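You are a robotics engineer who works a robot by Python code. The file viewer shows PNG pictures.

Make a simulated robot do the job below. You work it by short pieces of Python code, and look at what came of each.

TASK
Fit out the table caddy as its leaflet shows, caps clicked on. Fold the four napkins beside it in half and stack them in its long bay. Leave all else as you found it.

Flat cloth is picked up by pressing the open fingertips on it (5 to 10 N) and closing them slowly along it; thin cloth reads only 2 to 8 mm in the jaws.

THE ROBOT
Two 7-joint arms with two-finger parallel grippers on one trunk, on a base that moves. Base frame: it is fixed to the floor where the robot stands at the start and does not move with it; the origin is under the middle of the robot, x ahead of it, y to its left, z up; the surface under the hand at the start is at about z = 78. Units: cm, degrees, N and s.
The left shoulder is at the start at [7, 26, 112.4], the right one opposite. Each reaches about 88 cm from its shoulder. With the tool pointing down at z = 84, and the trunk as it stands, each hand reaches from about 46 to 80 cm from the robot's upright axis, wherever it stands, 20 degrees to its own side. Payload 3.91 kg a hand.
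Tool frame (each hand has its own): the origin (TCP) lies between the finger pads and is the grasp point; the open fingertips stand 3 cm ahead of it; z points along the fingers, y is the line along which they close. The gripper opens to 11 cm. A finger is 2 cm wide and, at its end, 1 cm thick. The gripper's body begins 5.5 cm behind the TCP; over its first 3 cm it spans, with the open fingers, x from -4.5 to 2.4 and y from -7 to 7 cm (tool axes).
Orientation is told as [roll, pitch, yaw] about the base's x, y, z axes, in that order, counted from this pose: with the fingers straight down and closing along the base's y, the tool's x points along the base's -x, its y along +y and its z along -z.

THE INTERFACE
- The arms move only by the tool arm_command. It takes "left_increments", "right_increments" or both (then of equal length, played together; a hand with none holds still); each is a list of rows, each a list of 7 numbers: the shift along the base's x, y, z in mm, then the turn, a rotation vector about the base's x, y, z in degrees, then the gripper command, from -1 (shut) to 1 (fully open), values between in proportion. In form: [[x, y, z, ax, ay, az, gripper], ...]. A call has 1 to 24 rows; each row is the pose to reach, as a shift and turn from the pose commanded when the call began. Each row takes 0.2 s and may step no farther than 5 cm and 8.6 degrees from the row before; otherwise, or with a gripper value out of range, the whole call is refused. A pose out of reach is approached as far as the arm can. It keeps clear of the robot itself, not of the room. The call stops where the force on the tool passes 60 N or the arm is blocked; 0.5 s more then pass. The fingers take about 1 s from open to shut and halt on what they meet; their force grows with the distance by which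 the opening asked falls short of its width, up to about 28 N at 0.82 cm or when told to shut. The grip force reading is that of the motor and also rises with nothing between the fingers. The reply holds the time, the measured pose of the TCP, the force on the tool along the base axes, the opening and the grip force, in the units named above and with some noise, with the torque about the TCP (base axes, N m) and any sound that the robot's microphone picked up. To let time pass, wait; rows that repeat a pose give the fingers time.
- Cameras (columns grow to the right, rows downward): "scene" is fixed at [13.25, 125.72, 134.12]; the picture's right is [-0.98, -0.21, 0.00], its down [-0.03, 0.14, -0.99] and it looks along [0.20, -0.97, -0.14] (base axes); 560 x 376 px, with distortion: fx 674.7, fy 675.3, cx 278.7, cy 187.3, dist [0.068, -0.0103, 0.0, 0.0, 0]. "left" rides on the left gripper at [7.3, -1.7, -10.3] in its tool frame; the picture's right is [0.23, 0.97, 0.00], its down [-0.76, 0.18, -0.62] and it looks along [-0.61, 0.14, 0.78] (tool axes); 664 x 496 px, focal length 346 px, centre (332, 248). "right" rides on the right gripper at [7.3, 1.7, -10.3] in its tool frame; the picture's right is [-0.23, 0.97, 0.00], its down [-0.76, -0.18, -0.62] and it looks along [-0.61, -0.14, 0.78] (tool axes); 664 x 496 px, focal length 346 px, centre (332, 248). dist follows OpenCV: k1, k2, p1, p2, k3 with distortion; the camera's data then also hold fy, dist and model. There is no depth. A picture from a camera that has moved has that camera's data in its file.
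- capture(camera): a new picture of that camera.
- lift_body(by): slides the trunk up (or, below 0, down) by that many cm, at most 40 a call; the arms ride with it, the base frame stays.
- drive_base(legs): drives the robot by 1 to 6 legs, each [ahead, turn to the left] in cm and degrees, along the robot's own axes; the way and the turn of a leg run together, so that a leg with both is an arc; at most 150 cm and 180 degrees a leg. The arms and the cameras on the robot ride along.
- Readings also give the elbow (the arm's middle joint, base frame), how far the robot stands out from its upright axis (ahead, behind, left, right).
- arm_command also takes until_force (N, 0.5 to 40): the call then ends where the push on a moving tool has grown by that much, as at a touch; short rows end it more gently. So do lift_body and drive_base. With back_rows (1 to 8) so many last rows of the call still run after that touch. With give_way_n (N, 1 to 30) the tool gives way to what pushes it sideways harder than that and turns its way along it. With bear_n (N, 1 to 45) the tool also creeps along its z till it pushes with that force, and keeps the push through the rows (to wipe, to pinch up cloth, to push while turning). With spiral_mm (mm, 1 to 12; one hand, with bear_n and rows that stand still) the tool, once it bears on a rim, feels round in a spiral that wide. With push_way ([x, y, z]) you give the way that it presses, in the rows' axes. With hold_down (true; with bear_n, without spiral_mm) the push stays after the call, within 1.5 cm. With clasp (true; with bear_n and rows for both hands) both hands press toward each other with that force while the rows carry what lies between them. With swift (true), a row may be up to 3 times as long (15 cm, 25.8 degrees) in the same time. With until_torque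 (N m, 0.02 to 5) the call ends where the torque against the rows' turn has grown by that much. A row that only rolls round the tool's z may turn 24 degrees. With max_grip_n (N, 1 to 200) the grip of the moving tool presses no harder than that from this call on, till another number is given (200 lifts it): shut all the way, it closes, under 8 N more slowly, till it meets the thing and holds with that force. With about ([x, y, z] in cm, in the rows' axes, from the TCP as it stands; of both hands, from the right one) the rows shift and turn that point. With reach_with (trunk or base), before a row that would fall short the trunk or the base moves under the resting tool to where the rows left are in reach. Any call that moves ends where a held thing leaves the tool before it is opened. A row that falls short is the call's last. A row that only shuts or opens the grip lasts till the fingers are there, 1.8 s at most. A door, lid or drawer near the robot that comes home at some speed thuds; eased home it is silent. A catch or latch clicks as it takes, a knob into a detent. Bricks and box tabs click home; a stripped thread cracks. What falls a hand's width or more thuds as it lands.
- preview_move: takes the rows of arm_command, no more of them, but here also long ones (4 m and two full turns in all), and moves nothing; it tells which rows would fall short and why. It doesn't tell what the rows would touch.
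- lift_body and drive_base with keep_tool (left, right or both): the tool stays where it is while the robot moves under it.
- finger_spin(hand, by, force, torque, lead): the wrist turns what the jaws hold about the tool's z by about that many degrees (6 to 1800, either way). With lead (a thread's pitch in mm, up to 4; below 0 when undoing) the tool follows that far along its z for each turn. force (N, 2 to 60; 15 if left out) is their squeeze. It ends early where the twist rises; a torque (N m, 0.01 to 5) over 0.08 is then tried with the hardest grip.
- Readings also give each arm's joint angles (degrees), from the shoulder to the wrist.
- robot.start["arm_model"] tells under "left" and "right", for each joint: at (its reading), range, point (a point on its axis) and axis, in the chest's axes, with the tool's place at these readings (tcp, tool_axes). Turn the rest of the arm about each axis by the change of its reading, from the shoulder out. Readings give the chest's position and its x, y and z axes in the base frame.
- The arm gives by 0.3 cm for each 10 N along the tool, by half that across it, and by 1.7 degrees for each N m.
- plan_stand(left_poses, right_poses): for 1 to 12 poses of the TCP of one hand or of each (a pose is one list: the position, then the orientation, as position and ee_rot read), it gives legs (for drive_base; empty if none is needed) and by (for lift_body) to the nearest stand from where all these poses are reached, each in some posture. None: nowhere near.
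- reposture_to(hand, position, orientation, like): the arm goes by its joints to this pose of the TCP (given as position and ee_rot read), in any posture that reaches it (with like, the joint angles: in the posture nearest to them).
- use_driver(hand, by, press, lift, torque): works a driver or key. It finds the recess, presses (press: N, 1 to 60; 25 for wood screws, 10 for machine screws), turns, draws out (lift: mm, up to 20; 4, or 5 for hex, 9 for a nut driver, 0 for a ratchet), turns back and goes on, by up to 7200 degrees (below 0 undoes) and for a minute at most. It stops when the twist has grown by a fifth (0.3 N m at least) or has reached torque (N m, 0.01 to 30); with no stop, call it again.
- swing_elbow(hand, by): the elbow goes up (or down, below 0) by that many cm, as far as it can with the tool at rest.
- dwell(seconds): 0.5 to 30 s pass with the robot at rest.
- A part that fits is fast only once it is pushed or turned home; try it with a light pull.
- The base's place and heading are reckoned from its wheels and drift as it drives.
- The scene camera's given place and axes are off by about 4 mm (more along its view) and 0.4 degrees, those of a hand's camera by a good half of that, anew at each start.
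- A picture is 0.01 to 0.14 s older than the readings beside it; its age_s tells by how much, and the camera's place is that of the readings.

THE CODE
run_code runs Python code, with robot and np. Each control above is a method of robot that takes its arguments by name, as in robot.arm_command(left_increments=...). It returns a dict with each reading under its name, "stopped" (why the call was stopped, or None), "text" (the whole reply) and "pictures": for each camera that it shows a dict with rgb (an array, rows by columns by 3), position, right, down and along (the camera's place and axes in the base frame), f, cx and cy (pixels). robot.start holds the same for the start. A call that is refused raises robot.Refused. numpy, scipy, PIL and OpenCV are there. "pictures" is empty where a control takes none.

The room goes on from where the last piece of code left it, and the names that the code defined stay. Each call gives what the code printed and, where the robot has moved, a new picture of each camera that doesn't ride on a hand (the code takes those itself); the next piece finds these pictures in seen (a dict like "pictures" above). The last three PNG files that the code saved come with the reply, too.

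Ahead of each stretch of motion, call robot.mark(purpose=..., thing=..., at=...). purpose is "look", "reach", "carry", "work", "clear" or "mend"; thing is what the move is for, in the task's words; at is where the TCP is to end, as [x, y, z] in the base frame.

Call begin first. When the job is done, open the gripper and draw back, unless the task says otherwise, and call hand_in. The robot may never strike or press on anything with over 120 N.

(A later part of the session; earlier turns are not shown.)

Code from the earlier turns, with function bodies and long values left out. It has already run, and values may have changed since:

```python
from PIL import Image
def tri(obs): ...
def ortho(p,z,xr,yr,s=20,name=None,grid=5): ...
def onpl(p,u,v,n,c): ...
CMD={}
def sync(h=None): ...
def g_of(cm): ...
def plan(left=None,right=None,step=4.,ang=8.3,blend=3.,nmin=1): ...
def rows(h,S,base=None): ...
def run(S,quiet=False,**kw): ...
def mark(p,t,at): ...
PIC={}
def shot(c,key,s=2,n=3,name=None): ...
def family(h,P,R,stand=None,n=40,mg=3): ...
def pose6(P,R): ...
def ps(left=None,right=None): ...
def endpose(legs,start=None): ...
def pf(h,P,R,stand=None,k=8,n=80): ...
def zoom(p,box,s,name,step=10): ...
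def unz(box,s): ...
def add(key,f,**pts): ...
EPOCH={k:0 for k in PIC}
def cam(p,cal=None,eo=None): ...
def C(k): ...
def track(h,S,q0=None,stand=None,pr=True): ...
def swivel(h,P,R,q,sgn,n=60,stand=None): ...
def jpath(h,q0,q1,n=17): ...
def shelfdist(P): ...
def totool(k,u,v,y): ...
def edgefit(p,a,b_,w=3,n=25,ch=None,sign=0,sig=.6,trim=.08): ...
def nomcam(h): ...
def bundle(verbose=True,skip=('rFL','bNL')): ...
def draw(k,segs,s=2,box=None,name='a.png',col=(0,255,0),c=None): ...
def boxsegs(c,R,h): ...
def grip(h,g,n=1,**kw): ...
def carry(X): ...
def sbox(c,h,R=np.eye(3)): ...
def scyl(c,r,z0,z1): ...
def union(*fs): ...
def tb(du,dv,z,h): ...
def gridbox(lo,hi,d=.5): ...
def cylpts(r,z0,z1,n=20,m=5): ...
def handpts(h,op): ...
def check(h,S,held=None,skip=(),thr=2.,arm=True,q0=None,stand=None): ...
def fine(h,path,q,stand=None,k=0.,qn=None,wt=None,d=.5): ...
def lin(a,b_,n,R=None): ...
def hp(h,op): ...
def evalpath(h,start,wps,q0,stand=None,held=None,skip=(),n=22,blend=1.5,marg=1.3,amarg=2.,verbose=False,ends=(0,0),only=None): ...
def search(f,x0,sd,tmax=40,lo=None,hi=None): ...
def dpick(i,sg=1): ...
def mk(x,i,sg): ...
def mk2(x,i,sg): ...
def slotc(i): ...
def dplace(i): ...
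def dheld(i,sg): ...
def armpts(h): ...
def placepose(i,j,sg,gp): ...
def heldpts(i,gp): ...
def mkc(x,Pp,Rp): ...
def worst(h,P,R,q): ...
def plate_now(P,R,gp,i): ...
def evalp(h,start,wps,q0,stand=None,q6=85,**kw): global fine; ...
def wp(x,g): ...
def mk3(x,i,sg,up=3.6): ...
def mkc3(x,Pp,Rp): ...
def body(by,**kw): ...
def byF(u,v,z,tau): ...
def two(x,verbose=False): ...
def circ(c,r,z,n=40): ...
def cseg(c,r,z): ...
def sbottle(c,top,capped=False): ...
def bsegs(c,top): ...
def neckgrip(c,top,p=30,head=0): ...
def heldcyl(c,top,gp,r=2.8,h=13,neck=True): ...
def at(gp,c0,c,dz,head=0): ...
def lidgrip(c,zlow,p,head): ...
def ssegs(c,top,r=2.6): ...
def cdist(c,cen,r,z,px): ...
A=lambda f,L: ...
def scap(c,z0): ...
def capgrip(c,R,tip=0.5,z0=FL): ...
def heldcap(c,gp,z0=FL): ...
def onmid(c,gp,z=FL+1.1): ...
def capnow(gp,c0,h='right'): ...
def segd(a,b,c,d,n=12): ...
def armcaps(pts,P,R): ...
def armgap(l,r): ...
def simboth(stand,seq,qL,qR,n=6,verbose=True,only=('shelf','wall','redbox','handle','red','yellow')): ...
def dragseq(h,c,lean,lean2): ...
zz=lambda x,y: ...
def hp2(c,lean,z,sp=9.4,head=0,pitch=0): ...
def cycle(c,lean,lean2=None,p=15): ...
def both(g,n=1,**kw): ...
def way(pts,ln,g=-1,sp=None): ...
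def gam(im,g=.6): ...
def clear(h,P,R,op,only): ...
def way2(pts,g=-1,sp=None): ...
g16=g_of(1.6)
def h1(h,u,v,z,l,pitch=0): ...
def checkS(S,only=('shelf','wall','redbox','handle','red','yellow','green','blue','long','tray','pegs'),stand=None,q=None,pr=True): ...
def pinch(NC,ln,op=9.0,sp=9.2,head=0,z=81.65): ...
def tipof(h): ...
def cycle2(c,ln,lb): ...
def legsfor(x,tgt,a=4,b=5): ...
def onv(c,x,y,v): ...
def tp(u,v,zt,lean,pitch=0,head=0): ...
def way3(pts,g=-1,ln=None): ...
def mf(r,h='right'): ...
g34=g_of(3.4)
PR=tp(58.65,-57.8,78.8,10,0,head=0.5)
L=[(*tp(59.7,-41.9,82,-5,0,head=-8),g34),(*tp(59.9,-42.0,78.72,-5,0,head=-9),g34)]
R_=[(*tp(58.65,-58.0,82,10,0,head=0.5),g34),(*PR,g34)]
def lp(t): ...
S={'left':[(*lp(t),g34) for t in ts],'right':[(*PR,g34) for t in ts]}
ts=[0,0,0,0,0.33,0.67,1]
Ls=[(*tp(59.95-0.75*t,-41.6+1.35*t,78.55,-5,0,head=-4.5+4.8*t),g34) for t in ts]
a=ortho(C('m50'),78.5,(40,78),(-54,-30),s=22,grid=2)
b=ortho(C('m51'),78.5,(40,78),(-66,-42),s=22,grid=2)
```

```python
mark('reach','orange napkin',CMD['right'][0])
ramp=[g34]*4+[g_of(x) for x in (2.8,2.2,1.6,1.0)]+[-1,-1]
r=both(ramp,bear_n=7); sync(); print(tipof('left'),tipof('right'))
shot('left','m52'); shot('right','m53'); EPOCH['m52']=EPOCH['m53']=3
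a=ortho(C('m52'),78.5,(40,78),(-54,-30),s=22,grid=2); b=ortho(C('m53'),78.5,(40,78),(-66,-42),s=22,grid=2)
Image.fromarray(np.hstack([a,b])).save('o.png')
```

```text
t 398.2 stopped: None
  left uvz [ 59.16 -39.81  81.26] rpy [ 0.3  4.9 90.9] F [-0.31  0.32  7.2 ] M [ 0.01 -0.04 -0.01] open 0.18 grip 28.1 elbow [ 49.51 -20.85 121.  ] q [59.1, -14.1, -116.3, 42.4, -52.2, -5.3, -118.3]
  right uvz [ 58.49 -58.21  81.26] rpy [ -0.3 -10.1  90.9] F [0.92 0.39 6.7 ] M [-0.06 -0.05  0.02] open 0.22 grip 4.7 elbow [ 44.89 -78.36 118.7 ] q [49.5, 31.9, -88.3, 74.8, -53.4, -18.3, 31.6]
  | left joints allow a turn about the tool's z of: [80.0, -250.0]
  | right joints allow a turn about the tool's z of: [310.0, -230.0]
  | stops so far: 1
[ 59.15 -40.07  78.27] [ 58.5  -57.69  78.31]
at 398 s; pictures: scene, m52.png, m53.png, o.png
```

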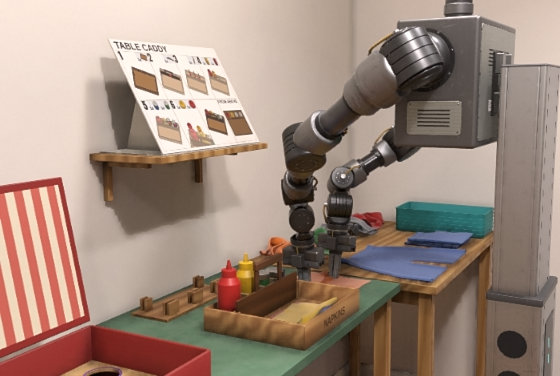

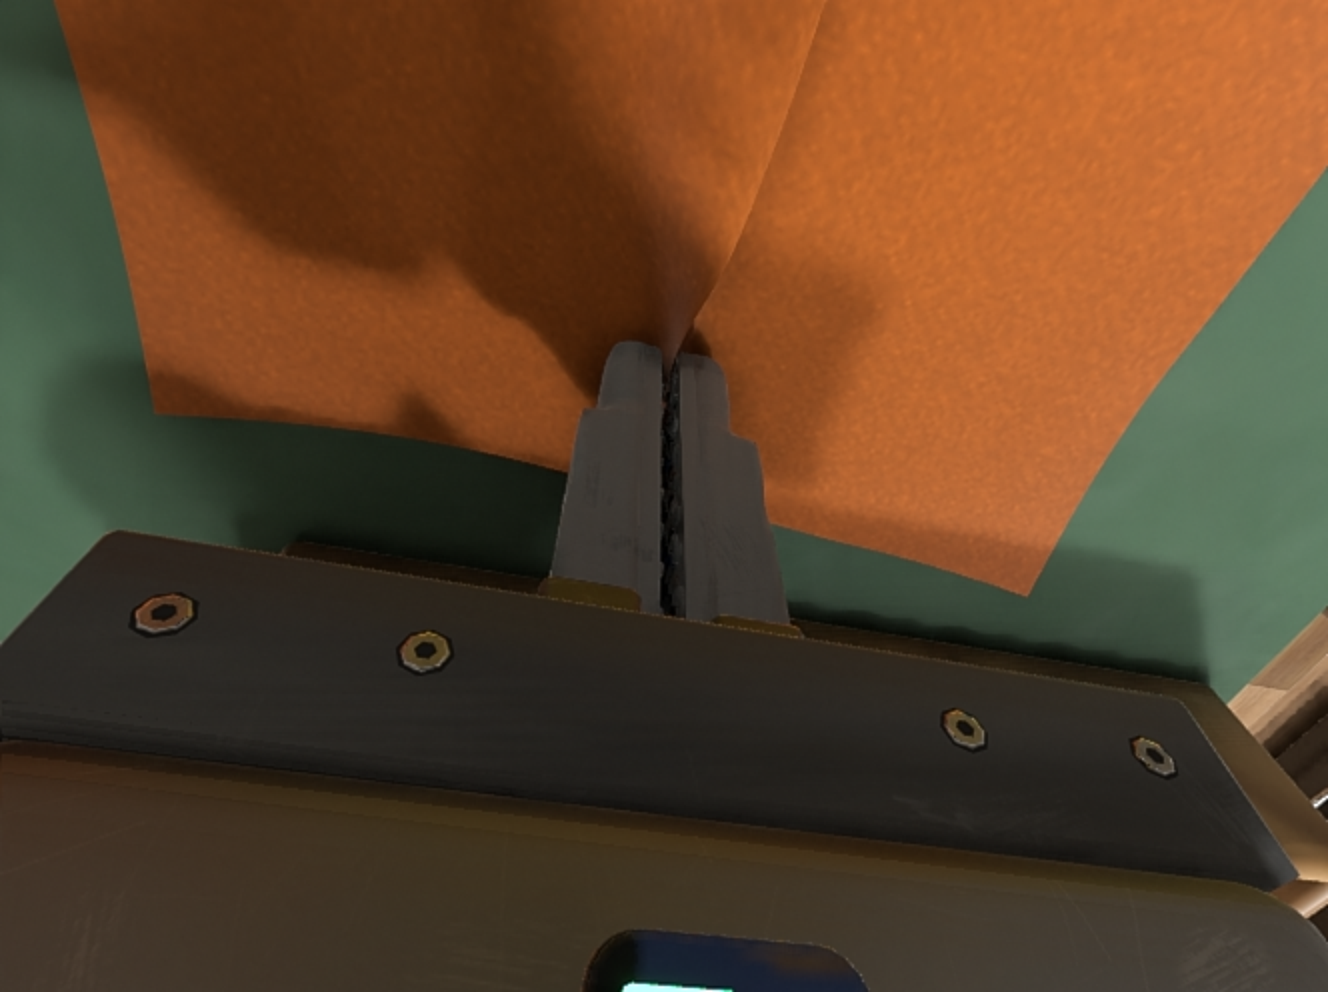

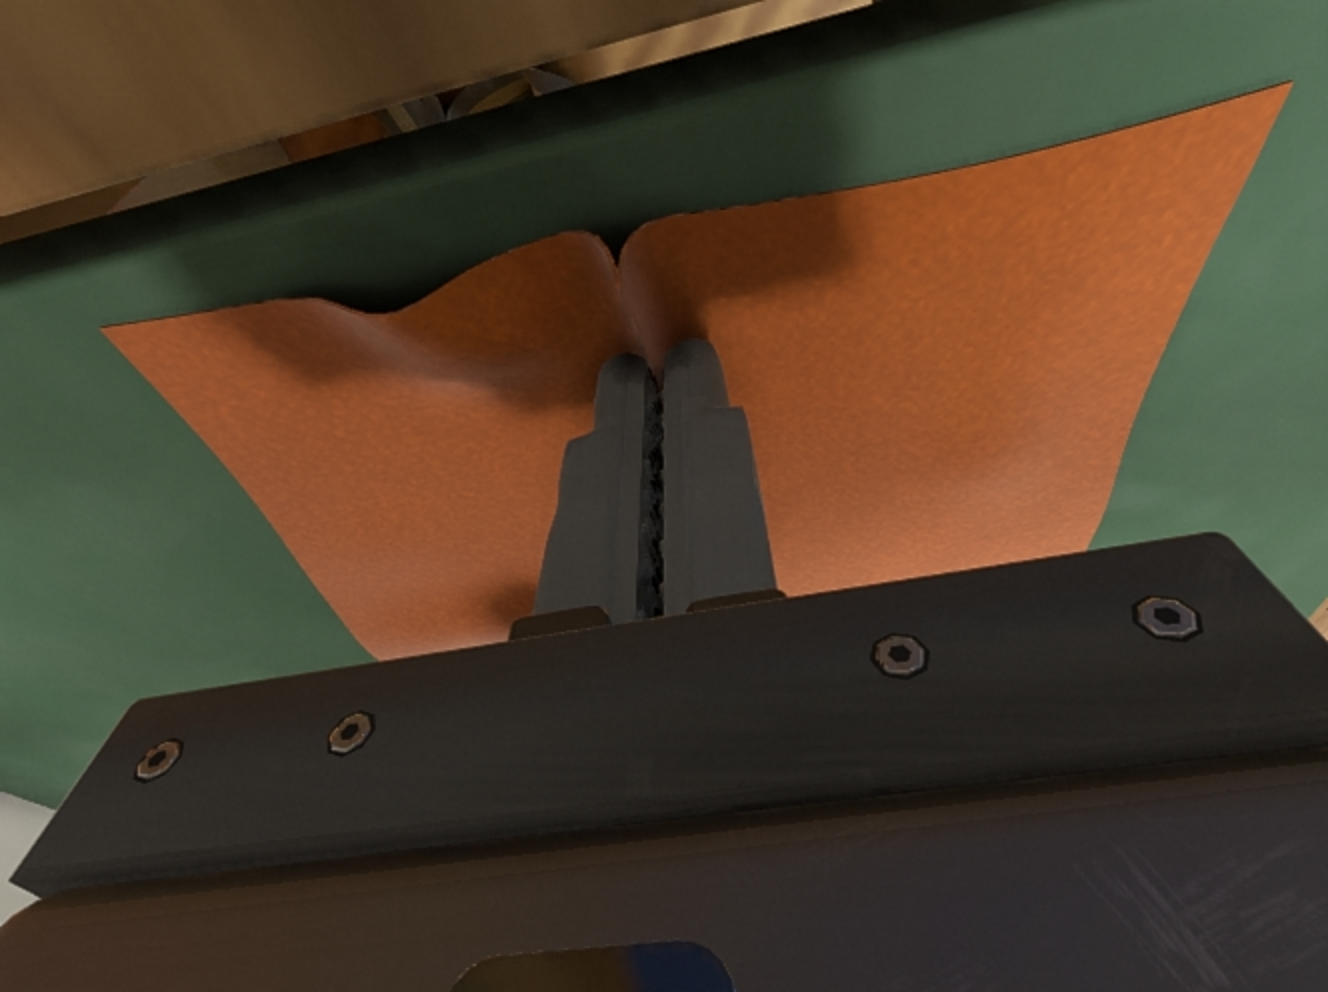

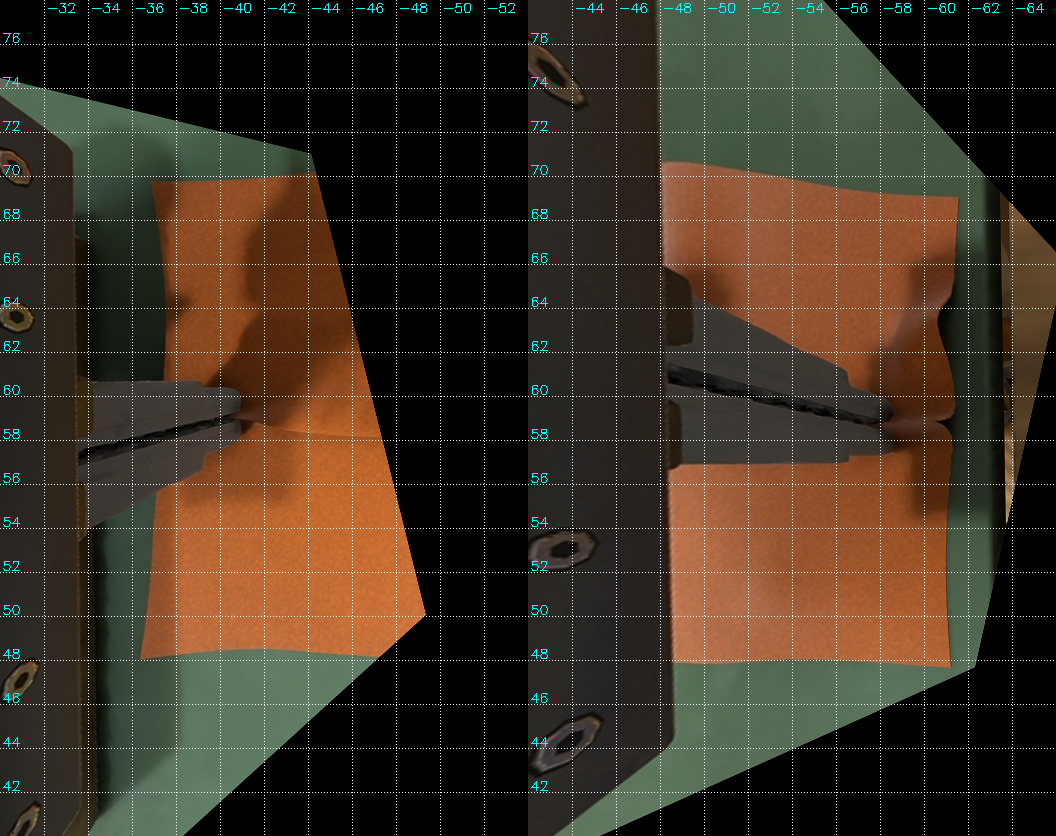

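```python
vl,vr=-17.55+8.82,-17.55-8.82
mark('carry','orange napkin',tp(46.5,vr,83,10,20)[0])
S0=plan(**way3([((59.15,-40.07,80.0,0),(58.5,-57.69,80.0,0))]),step=0.6)
sv=dict(CMD)
for h in S0: CMD[h]=S0[h][-1][:2]
car=[((58.6,-40.07,86,0),(58.3,-57.7,86,0)),((56.0,-39.5,97.8,0),(56.0,-57.15,97.8,0)),((54.5,-31,98.2,0),(54.5,-48.65,98.2,0)),((54.6,vl,97.5,0),(54.6,vr,97.5,0)),((55.9,vl,91.9,6),(55.9,vr,91.9,6))]
S1=plan(**way3(car),step=2.6); CMD.update(sv)
S={h:S0[h]+S1[h] for h in S0}; q=checkS(S)
```

```text
left err 0.02 lm 9(j2) max|q6| 26 end [  71.   43. -105.  110.  -60.  -26. -119.] {'body/long': 1.4}
right err 0.02 lm 1(j5) max|q6| 30 end [ 63.  -4. -93.  80. -72. -30.  78.] {'fing/handle': 1.0}
rows 28 arm gap 12.0 hand gap 7.0
at 398 s; pictures: none, as the robot has not moved
```

```python
vl,vr=-17.8+8.82,-17.8-8.82
def mk(ln):
    S0=plan(**way3([((59.15,-40.07,80.0,0),(58.5,-57.69,80.0,0))],ln=(-5,10)),step=0.6)
    sv=dict(CMD)
    for h in S0: CMD[h]=S0[h][-1][:2]
    car=[((58.6,-40.07,86,0),(58.3,-57.7,86,0)),((56.0,-39.5,97.4,0),(56.0,-57.15,97.4,0)),((54.5,-31,97.6,0),(54.5,-48.65,97.6,0)),((54.6,vl,97.0,0),(54.6,vr,97.0,0)),((55.9,vl,91.9,6),(55.9,vr,91.9,6))]
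    S1=plan(**way3(car,ln=ln),step=3.1); CMD.update(sv)
    return {h:S0[h]+S1[h] for h in S0}
for ln in ((-5,12),(-5,14)):
    S=mk(ln); q=checkS(S)
    n=min(24,len(S['left']))
    print(robot.preview_move(left_increments=rows('left',S['left'][:n]),right_increments=rows('right',S['right'][:n]))['text'][:300])
```

```text
left err 0.01 lm 9(j2) max|q6| 26 end [  71.   43. -105.  110.  -60.  -26. -119.] {'body/long': 1.4, 'fing/handle': 2.0}
right err 0.02 lm 2(j5) max|q6| 31 end [ 62.  -2. -91.  82. -71. -31.  75.] {'fing/handle': 1.1}
rows 24 arm gap 12.0 hand gap 7.0
every row is in reach
left err 0.01 lm 9(j2) max|q6| 26 end [  71.   43. -105.  110.  -60.  -26. -119.] {'body/long': 1.4, 'fing/handle': 2.0}
right err 0.02 lm 4(j5) max|q6| 32 end [ 61.  -1. -90.  84. -69. -32.  74.] {'fing/handle': 1.1}
rows 24 arm gap 12.0 hand gap 7.0
every row is in reach
at 398 s; pictures: scene
```

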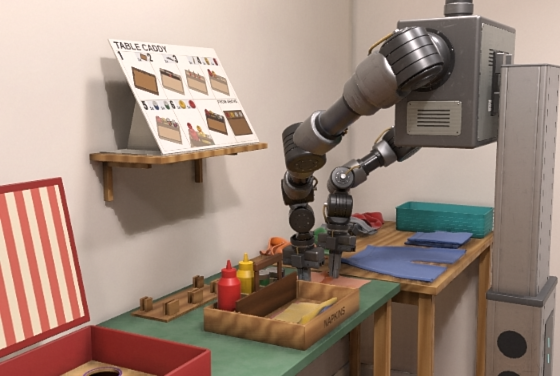

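```python
LN=(-5,12); S=mk(LN); r=run(S); sync()
shot('left','m54'); shot('right','m55'); EPOCH['m54']=EPOCH['m55']=3
p=shot('scene','m56',s=0); zoom(p,(220,220,380,350),6,'z.png')
```

```text
t 403.6 stopped: None
  left uvz [55.57 -8.7  94.59] rpy [-6.   4.8 89.2] F [-0.54  0.04 -0.9 ] M [-0.01 -0.06  0.01] open 0.18 grip 28.6 elbow [ 47.77  14.45 130.89] q [73.1, 42.4, -109.4, 110.3, -57.0, -25.3, -118.4]
  right uvz [ 55.53 -27.2   94.44] rpy [ -5.5 -11.9  90.9] F [-0.22  0.35  0.1 ] M [-0.03 -0.03  0.01] open 0.22 grip 4.5 elbow [ 53.71 -55.69 125.6 ] q [67.4, -3.4, -100.7, 83.0, -64.4, -25.2, 80.4]
  | left joints allow a turn about the tool's z of: [60.0, -290.0]
  | right joints allow a turn about the tool's z of: [100.0, -280.0]
  | stops so far: 1
at 404 s; pictures: scene, m54.png, m55.png, z.png
```

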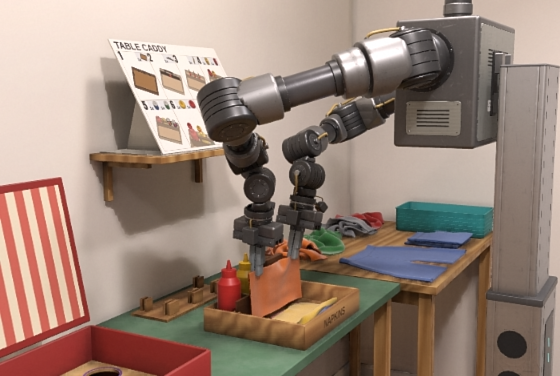

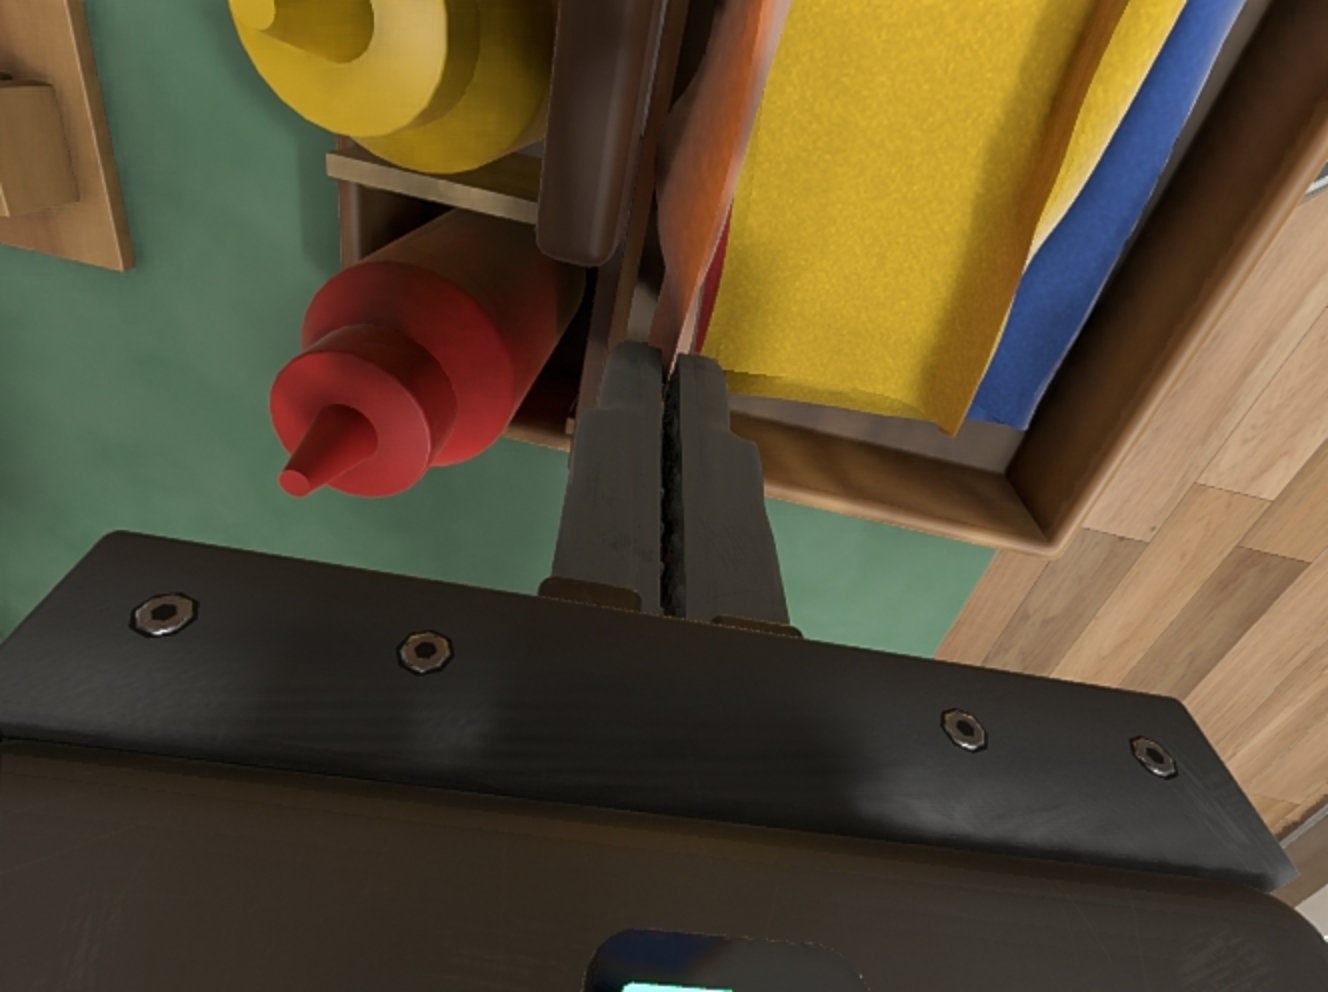

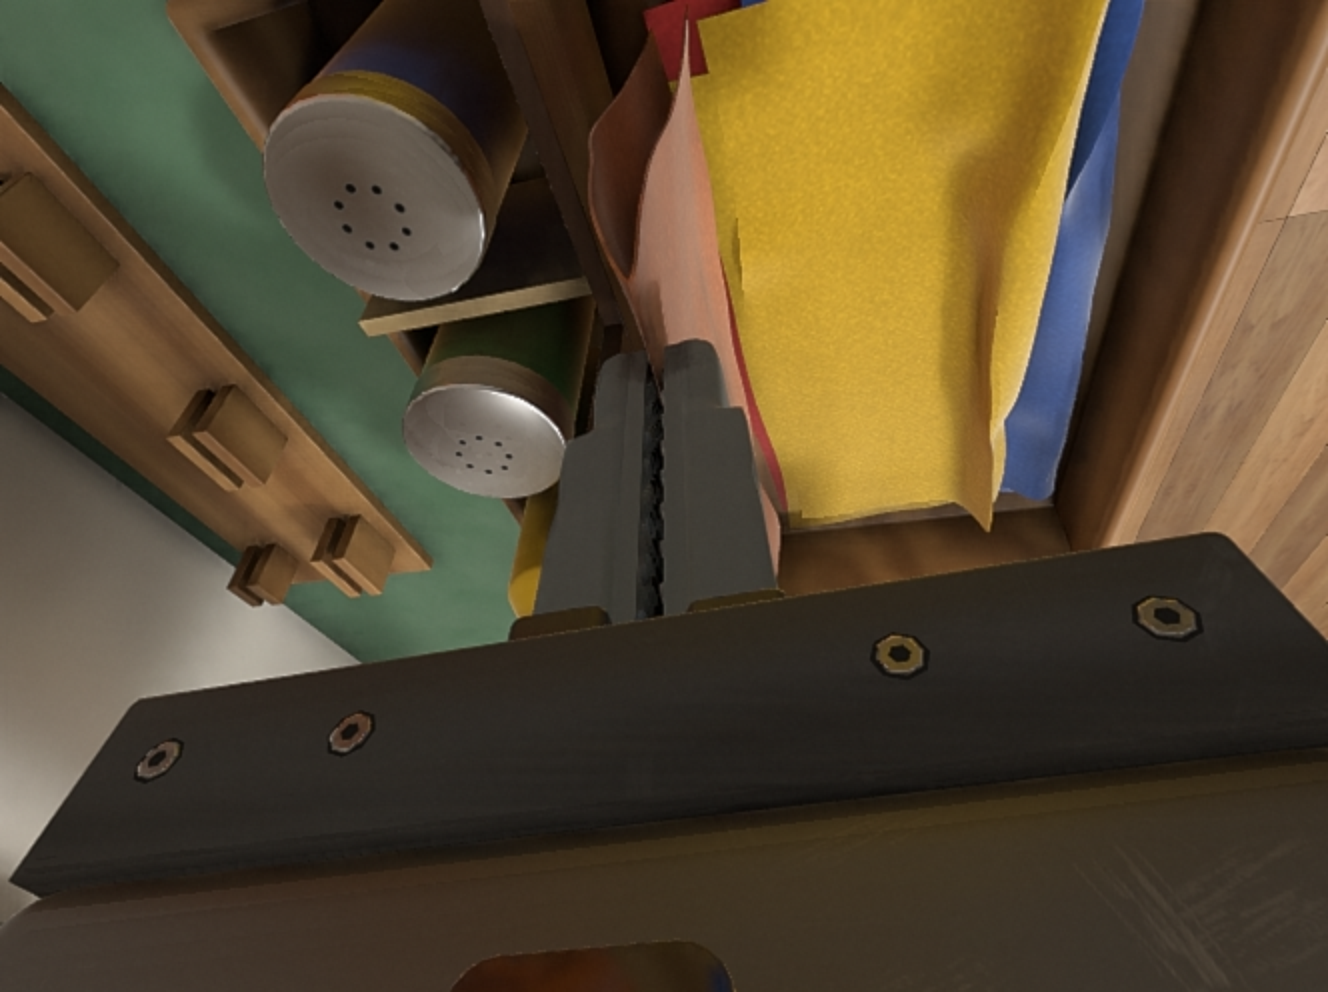

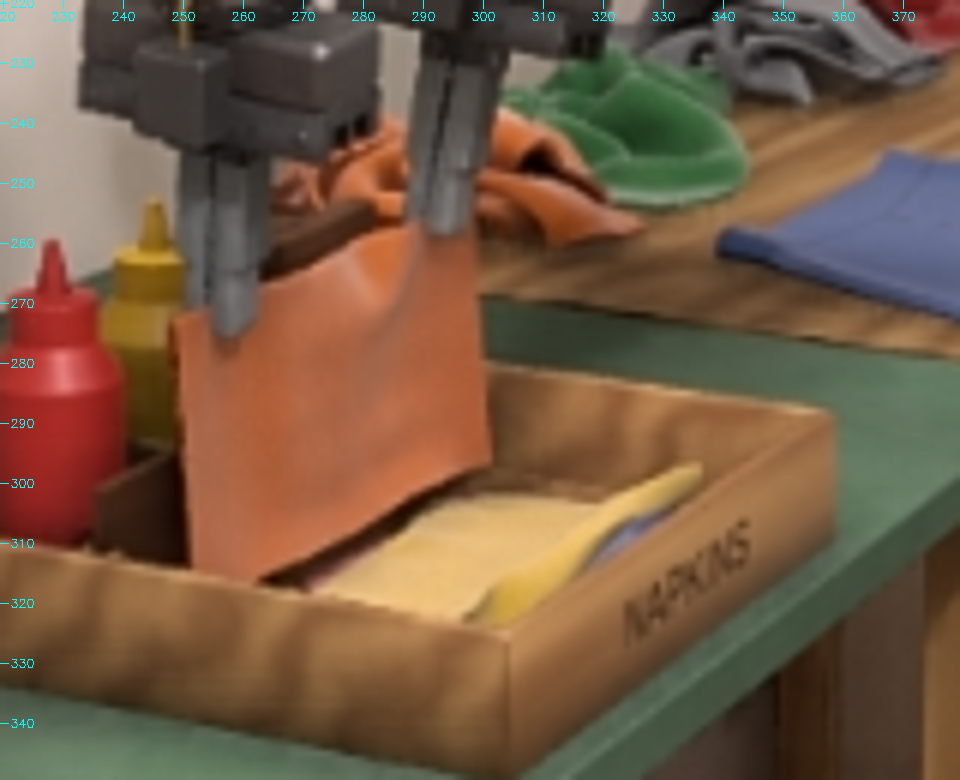

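```python
print(tri([(C('m56'),301.5,296.5),(C('m55'),*zz(688,8))]), tipof('left'), tipof('right'))
pts=[(56.2,90.3,9),(53.4,88.7,12),(50.8,87.0,15),(48.3,84.9,18),(46.5,83.2,20)]
S=plan(**way3([((u,vl,z,p),(u,vr,z+ (0.2 if u<47 else 0),p)) for u,z,p in pts]),step=1.0,ang=3.5,blend=0.7); checkS(S)
r=run(S)
shot('left','m57'); shot('right','m58'); EPOCH['m57']=EPOCH['m58']=3
a=ortho(C('m57'),79.7,(38,62),(-18,0),s=32,grid=2); b=ortho(C('m58'),79.7,(38,62),(-36,-16),s=32,grid=2)
Image.fromarray(np.hstack([a,b])).save('o.png')
```

```text
(array([ 54.81, -30.18,  80.82]), [[-0.4, -0.1], [1.5, -1.4]]) [55.88 -8.95 91.62] [ 55.81 -26.58  91.52]
left err 0.01 lm 23(j7) max|q6| 56 end [  51.   49. -117.  117.  -15.  -56. -149.] {'fing/handle': 2.0}
right err 0.02 lm 17(j2) max|q6| 56 end [  55.   -6. -115.   91.  -54.  -56.   85.] {'fing/handle': 1.1}
rows 17 arm gap 12.4 hand gap 7.3
t 407.7 stopped: None
  left uvz [45.43 -8.7  86.04] rpy [-20.    4.8  88.4] F [-0.35  0.1  -0.9 ] M [-0.04 -0.05  0.01] open 0.18 grip 28.0 elbow [ 39.29  17.76 122.3 ] q [50.2, 48.9, -115.7, 116.8, -15.1, -56.2, -149.4]
  right uvz [ 45.53 -27.27  86.16] rpy [-20.5 -11.2  94.2] F [0.07 0.13 0.3 ] M [-0.02  0.    0.02] open 0.22 grip 4.7 elbow [ 48.9  -54.05 118.  ] q [54.7, -6.3, -114.9, 90.7, -53.8, -55.7, 84.4]
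  | left joints allow a turn about the tool's z of: [30.0, -360.0]
  | right joints allow a turn about the tool's z of: [250.0, -280.0]
  | stops so far: 1
at 408 s; pictures: scene, m57.png, m58.png, o.png
```

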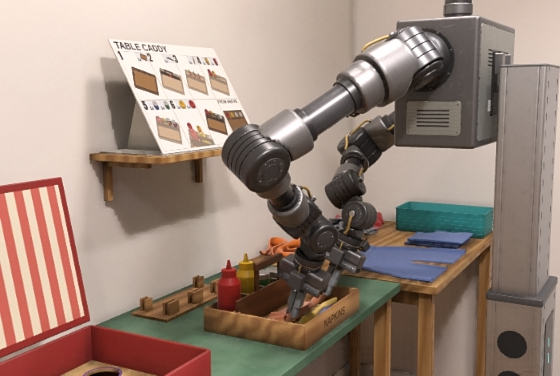

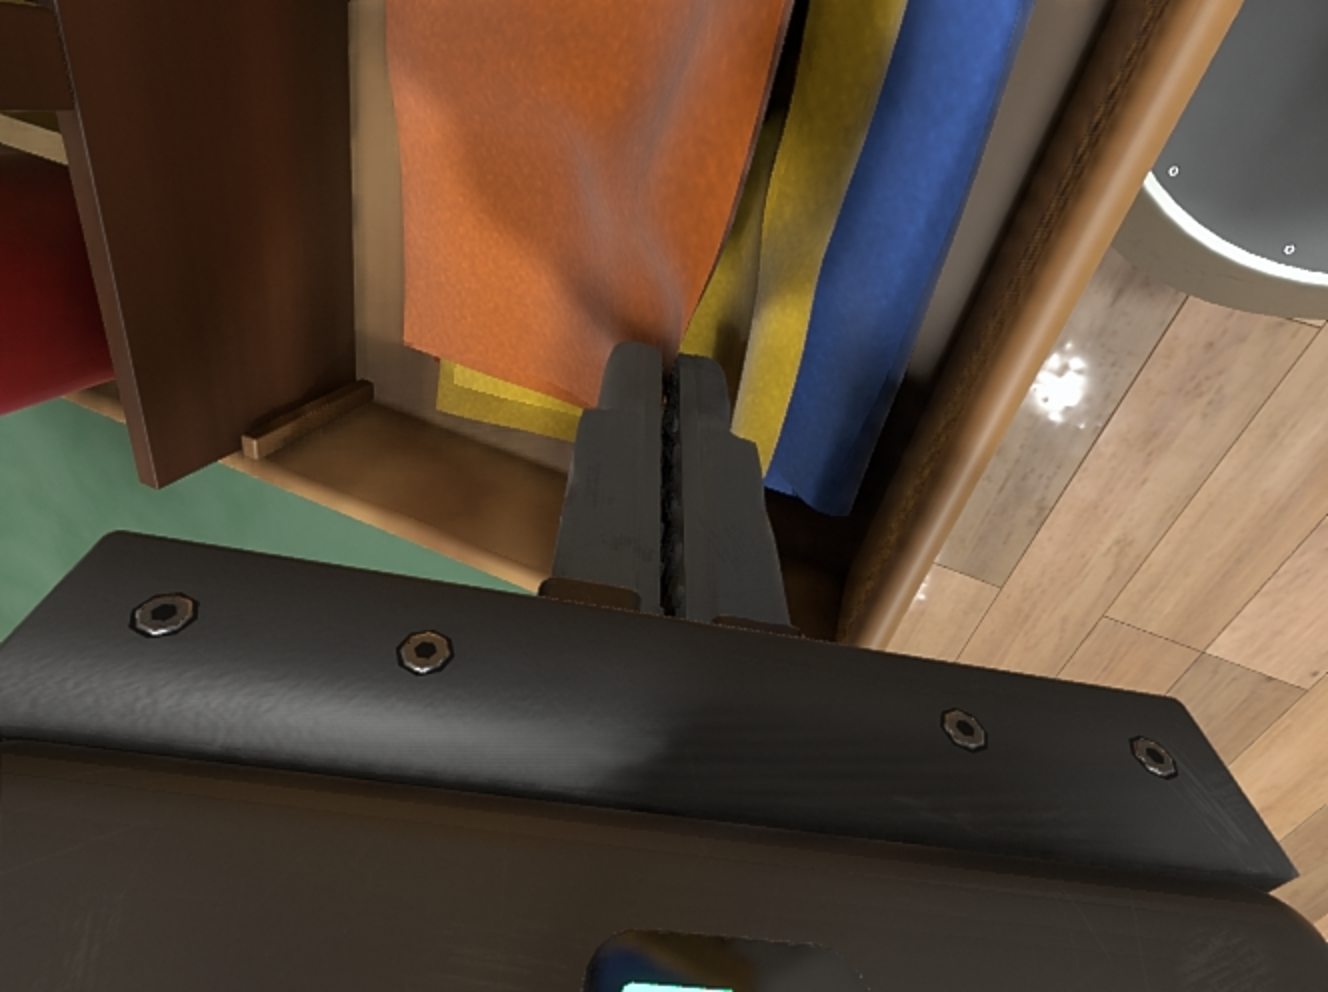

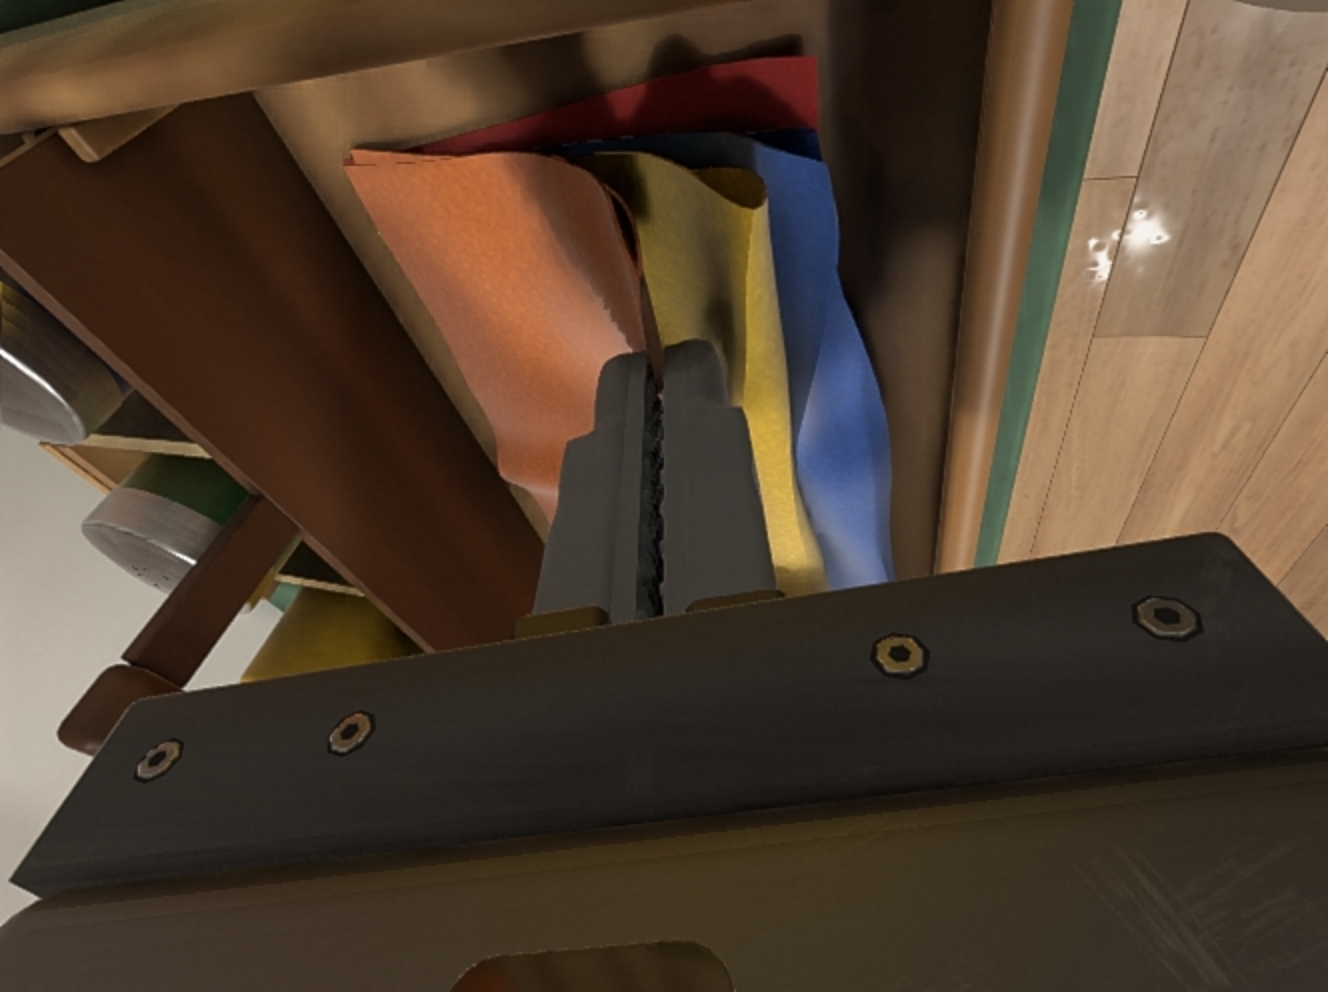

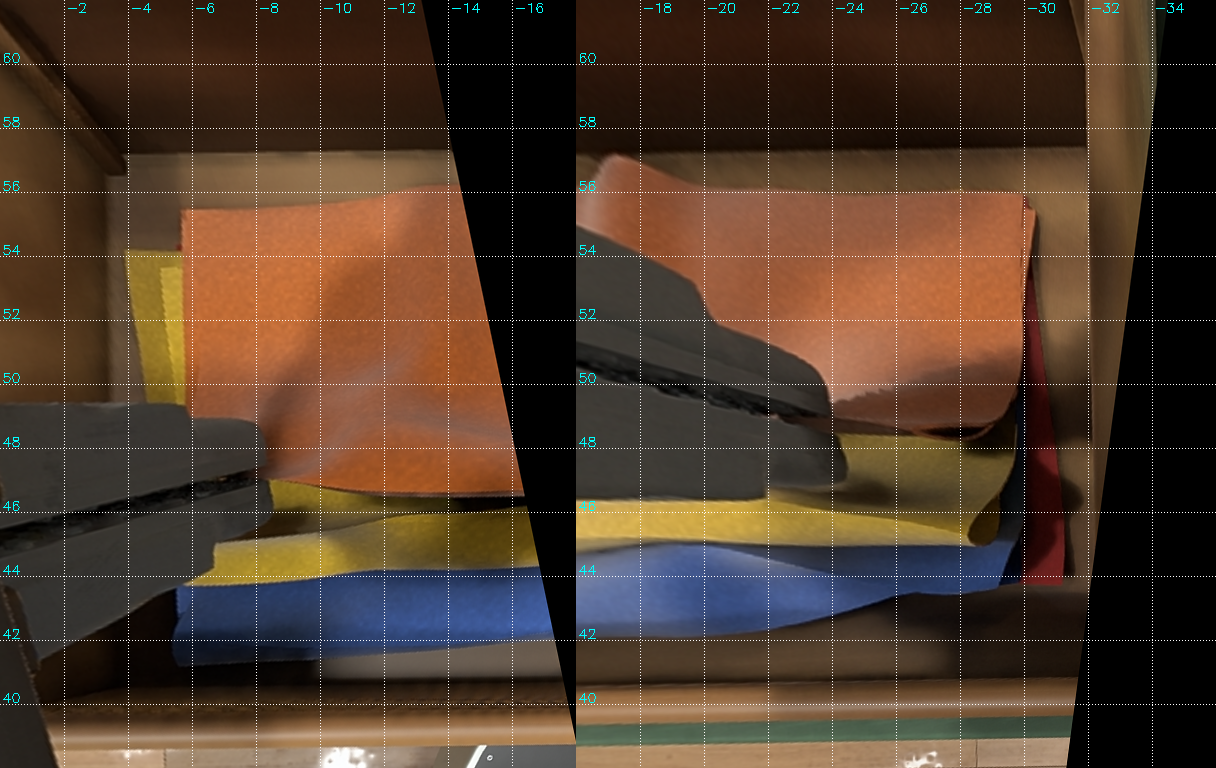

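```python
mark('clear','orange napkin',tp(47,vr,92,12,0)[0])
S=plan(**way3([((46.0,vl,82.9,20),(46.0,vr,83.2,20))]),step=0.6); run(S,quiet=True)
both(g16,2,quiet=True)
out=[((44.6,vl,82.8,11),(44.6,vr,83.15,11)),((43.7,vl,83.0,4),(43.7,vr,83.3,4)),((43.4,vl,85.6,4),(43.4,vr,85.8,4)),((47,vl-1,91.5,0),(47.5,vr-1,91.5,0))]
S=plan(**way3(out,g=g16),step=1.2,ang=4,blend=1.); checkS(S)
r=run(S)
shot('left','m59'); shot('right','m60'); EPOCH['m59']=EPOCH['m60']=3
p=shot('scene','m61',s=0); zoom(p,(220,240,380,350),6,'z.png')
```

```text
left err 0.02 lm 22(j4) max|q6| 56 end [  70.   43. -111.  122.  -62.  -29. -107.] {'fing/tray': 0.7}
right err 0.02 lm 14(j5) max|q6| 56 end [  64.   -2. -100.   95.  -70.  -28.   92.] {'fing/tray': 0.8}
rows 18 arm gap 12.5 hand gap 7.3
t 413.0 stopped: None
  left uvz [46.99 -9.72 94.55] rpy [-0.2  4.9 90.1] F [-0.31  0.32 -0.9 ] M [-0.06 -0.04  0.  ] open 1.59 grip 0.1 elbow [ 46.79  14.87 129.3 ] q [69.8, 43.2, -109.9, 122.2, -62.4, -29.1, -106.9]
  right uvz [ 47.52 -28.31  94.46] rpy [ -0.  -12.   89.9] F [-0.03  0.1   0.  ] M [-0.   -0.02  0.02] open 1.63 grip 0.1 elbow [ 52.77 -56.71 123.3 ] q [63.7, -1.9, -99.6, 95.6, -70.7, -28.1, 92.0]
  | left joints allow a turn about the tool's z of: [60.0, -280.0]
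  | right joints allow a turn about the tool's z of: [80.0, -290.0]
  | stops so far: 1
at 413 s; pictures: scene, m59.png, m60.png, z.png
```

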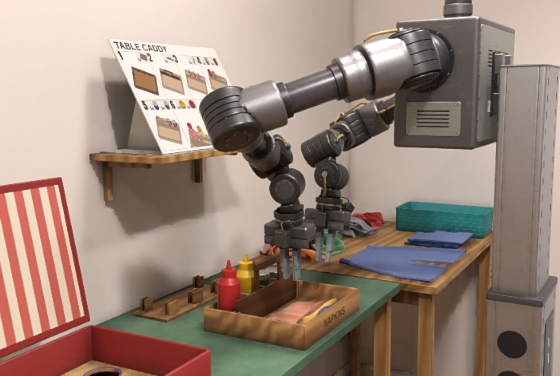

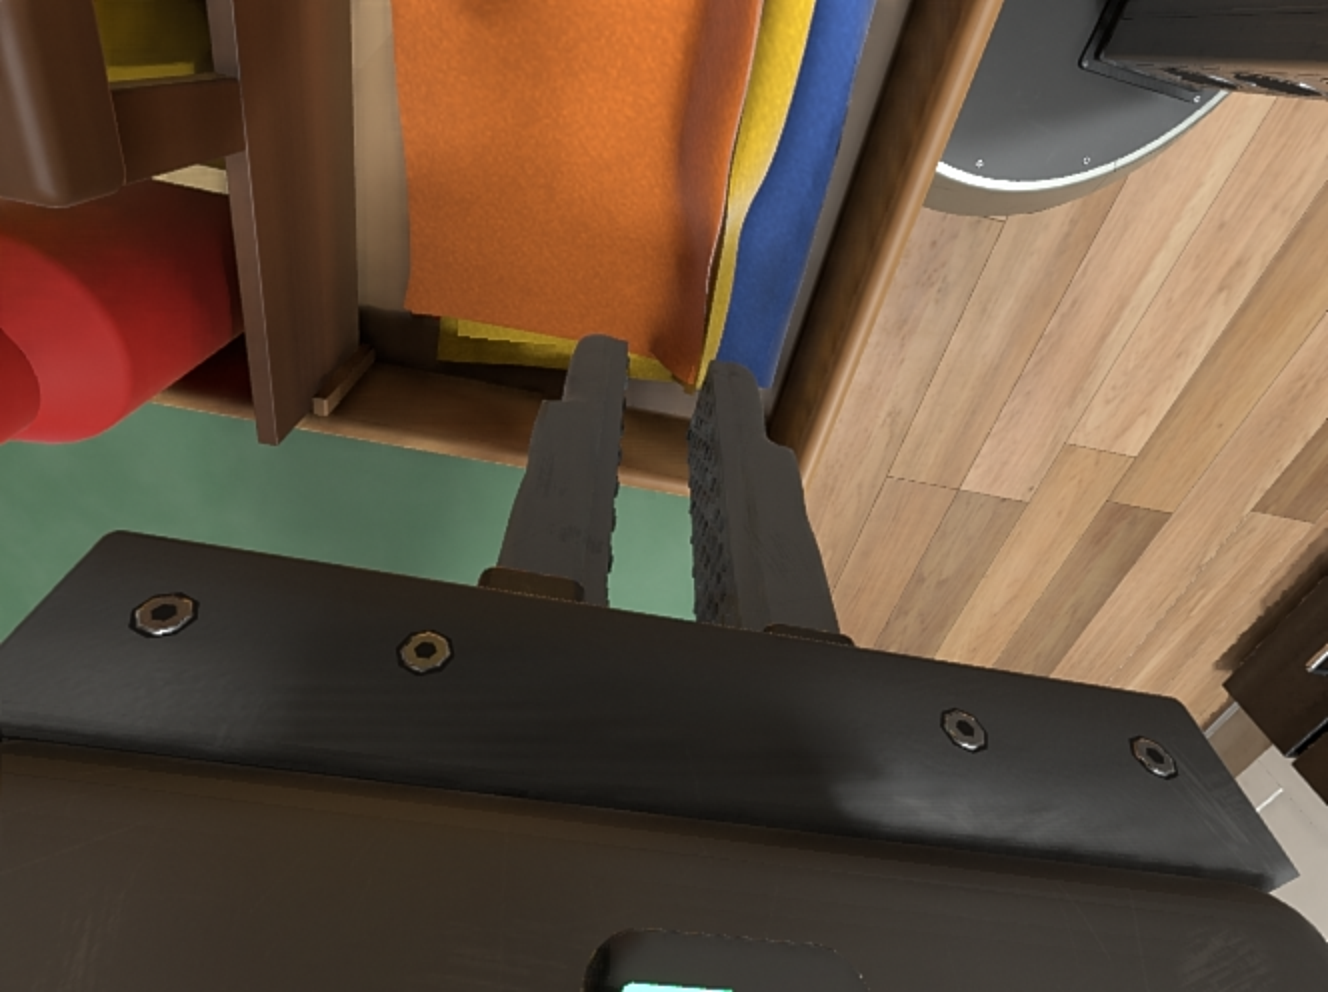

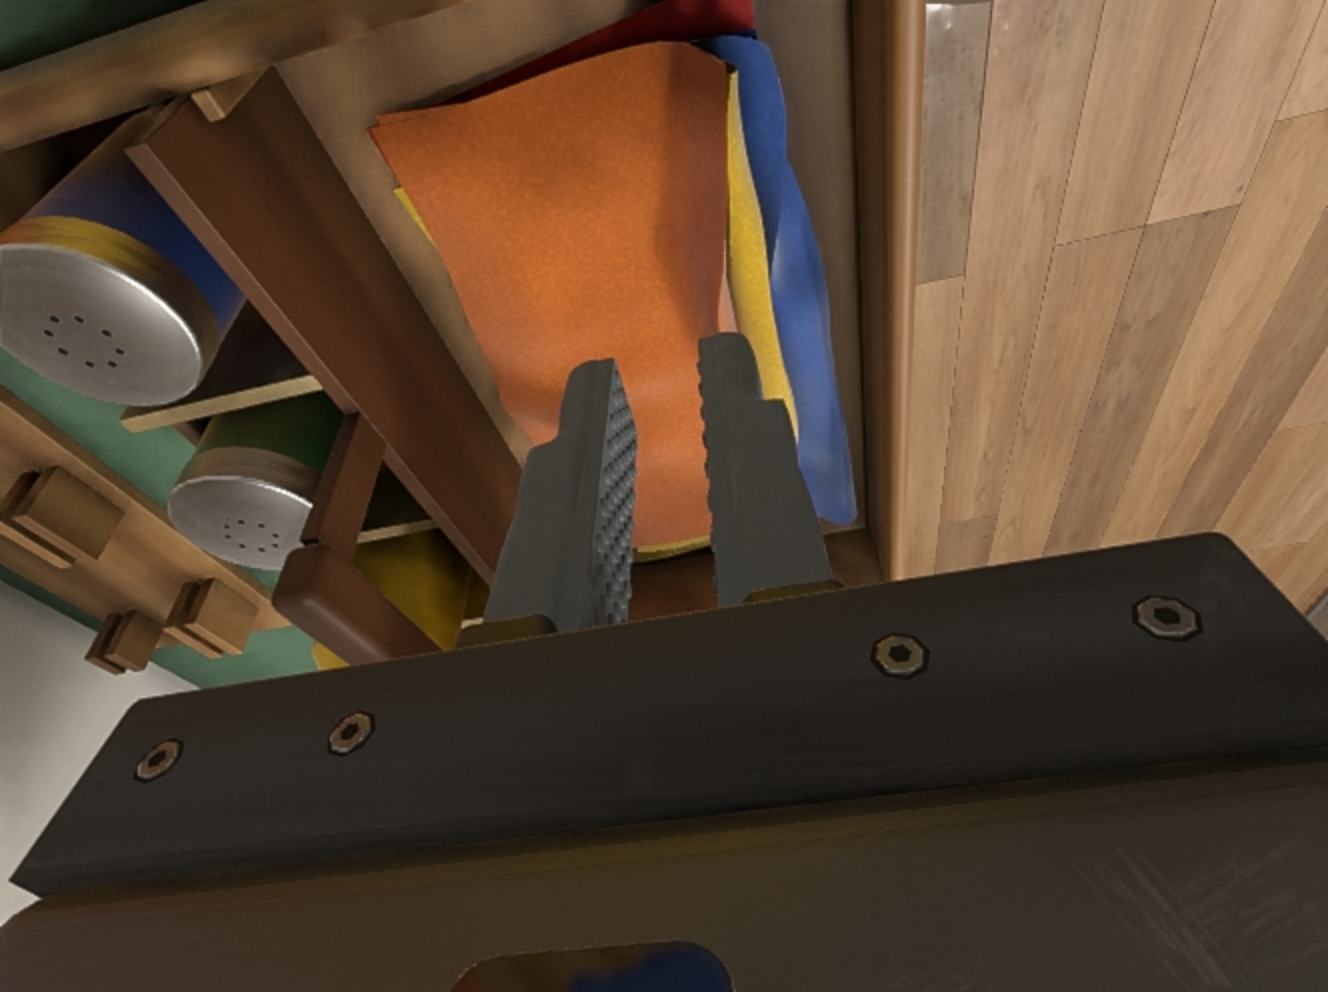

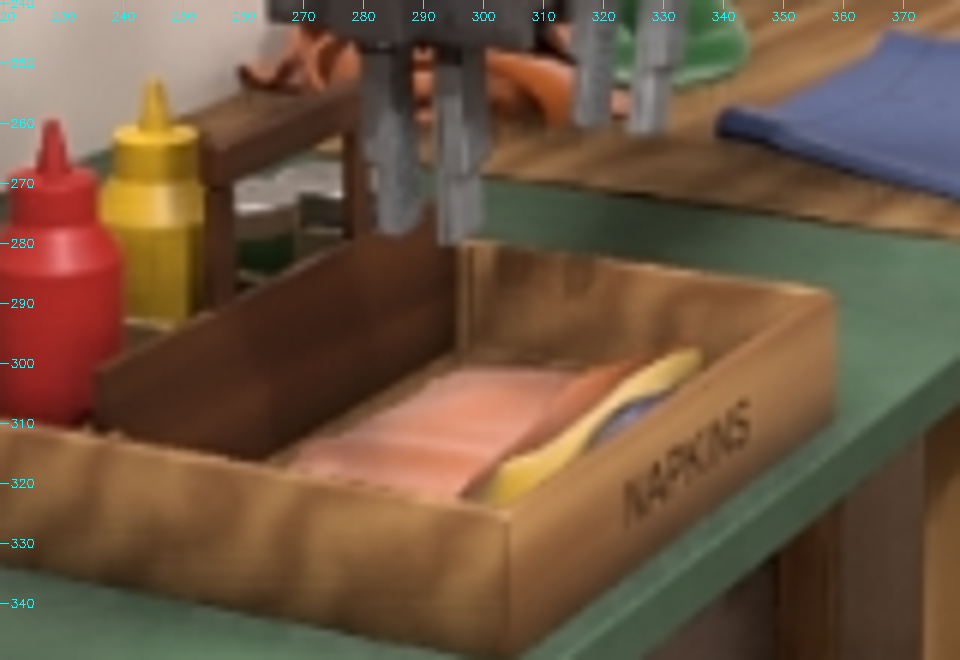

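```python
a=ortho(C('m59'),79.7,(38,62),(-20,0),s=32,grid=2); b=ortho(C('m60'),79.7,(38,62),(-36,-10),s=32,grid=2)
Image.fromarray(np.hstack([a,b])).save('o.png')
cs=C('m61')
for x,y in ((327,298.5),(318,302),(308,310),(298,319)):
    print((x,y),[onpl(cs,x,y,np.array([1.,0,0]),u).round(1).tolist() for u in (45.5,46)])
print(list(PIC.keys()))
zoom(PIC['m61'],(100,30,280,165),6,'z.png')
```

```text
(327, 298.5) [[45.5, -26.5, 82.6], [46.0, -27.6, 82.3]]
(318, 302) [[45.5, -21.3, 83.2], [46.0, -22.3, 82.8]]
(308, 310) [[45.5, -15.8, 82.7], [46.0, -16.8, 82.4]]
(298, 319) [[45.5, -10.6, 82.0], [46.0, -11.6, 81.7]]
['L0', 'R0', 'S0', 'L1', 'R1', 'L2', 'S1', 'R2', 'R3', 'S2', 'R4', 'R5', 'R6', 'R7', 'S3', 'R8', 'S4', 'R9', 'R10', 'R11', 'R12', 'R13', 'R14', 'S5', 'R15', 'R16', 'R17', 'R18', 'R19', 'R20', 'R21', 'R22', 'R23', 'R24', 'R25', 'R26', 'R27', 'S6', 'R28', 'R29', 'R30', 'R31', 'R32', 'R33', 'b0', 'b1', 'b2', 'b3', 'c0', 'c1', 'c2', 'c3', 'c4', 'c5', 'c6', 'c7', 'c8', 'c9', 'c10', 'c11', 'c12', 'c13', 'n0', 'S7', 'n1', 'n2', 'n3', 'n4', 'n5', 'S8', 'n6', 'n7', 'n8', 'n9', 'S9', 'n10', 'n11', 'S10', 'n12', 'n13', 'S11', 'n14', 'n15', 'S12', 'n16', 'n17', 'n18', 'n19', 'n20', 'n21', 'n22', 'n23', 'S13', 'n24', 'n25', 'n26', 'n27', 'n28', 'n29', 'S14', 'n30', 'n31', 'S15', 'n32', 'n33', 'S16', 'n34', 'n35', 'n36', 'n37', 'n38', 'n39', 'S17', 'n40', 'n41', 'S18', 'n42', 'n43', 'n44', 'n45', 'n46', 'n47', 'S19', 'n48', 'S20', 'm0', 'm1', 'm2', 'm3', 'm3b', 'm3c', 'm4', 'm5', 'm6', 'm7', 'm8', 'm9', 'm10', 'm11', 'm12', 'm13', 'm14', 'm15', 'm16', 'm17', 'm18', 'm19', 'm20', 'm21', 'm22', 'm23', 'm24', 'm25', 'm26', 'm27', 'm28', 'm29', 'm30', 'm31', 'm32', 'm33', 'm34', 'm35', 'm36', 'm37', 'm38', 'm39', 'm40', 'm41', 'm42', 'm43', 'm44', 'm45', 'm46', 'm47', 'm48', 'm49',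 'm50', 'm51', 'm52', 'm53', 'm54', 'm55', 'm56', 'm57', 'm58', 'm59', 'm60', 'm61']
at 413 s; pictures: o.png, z.png
```

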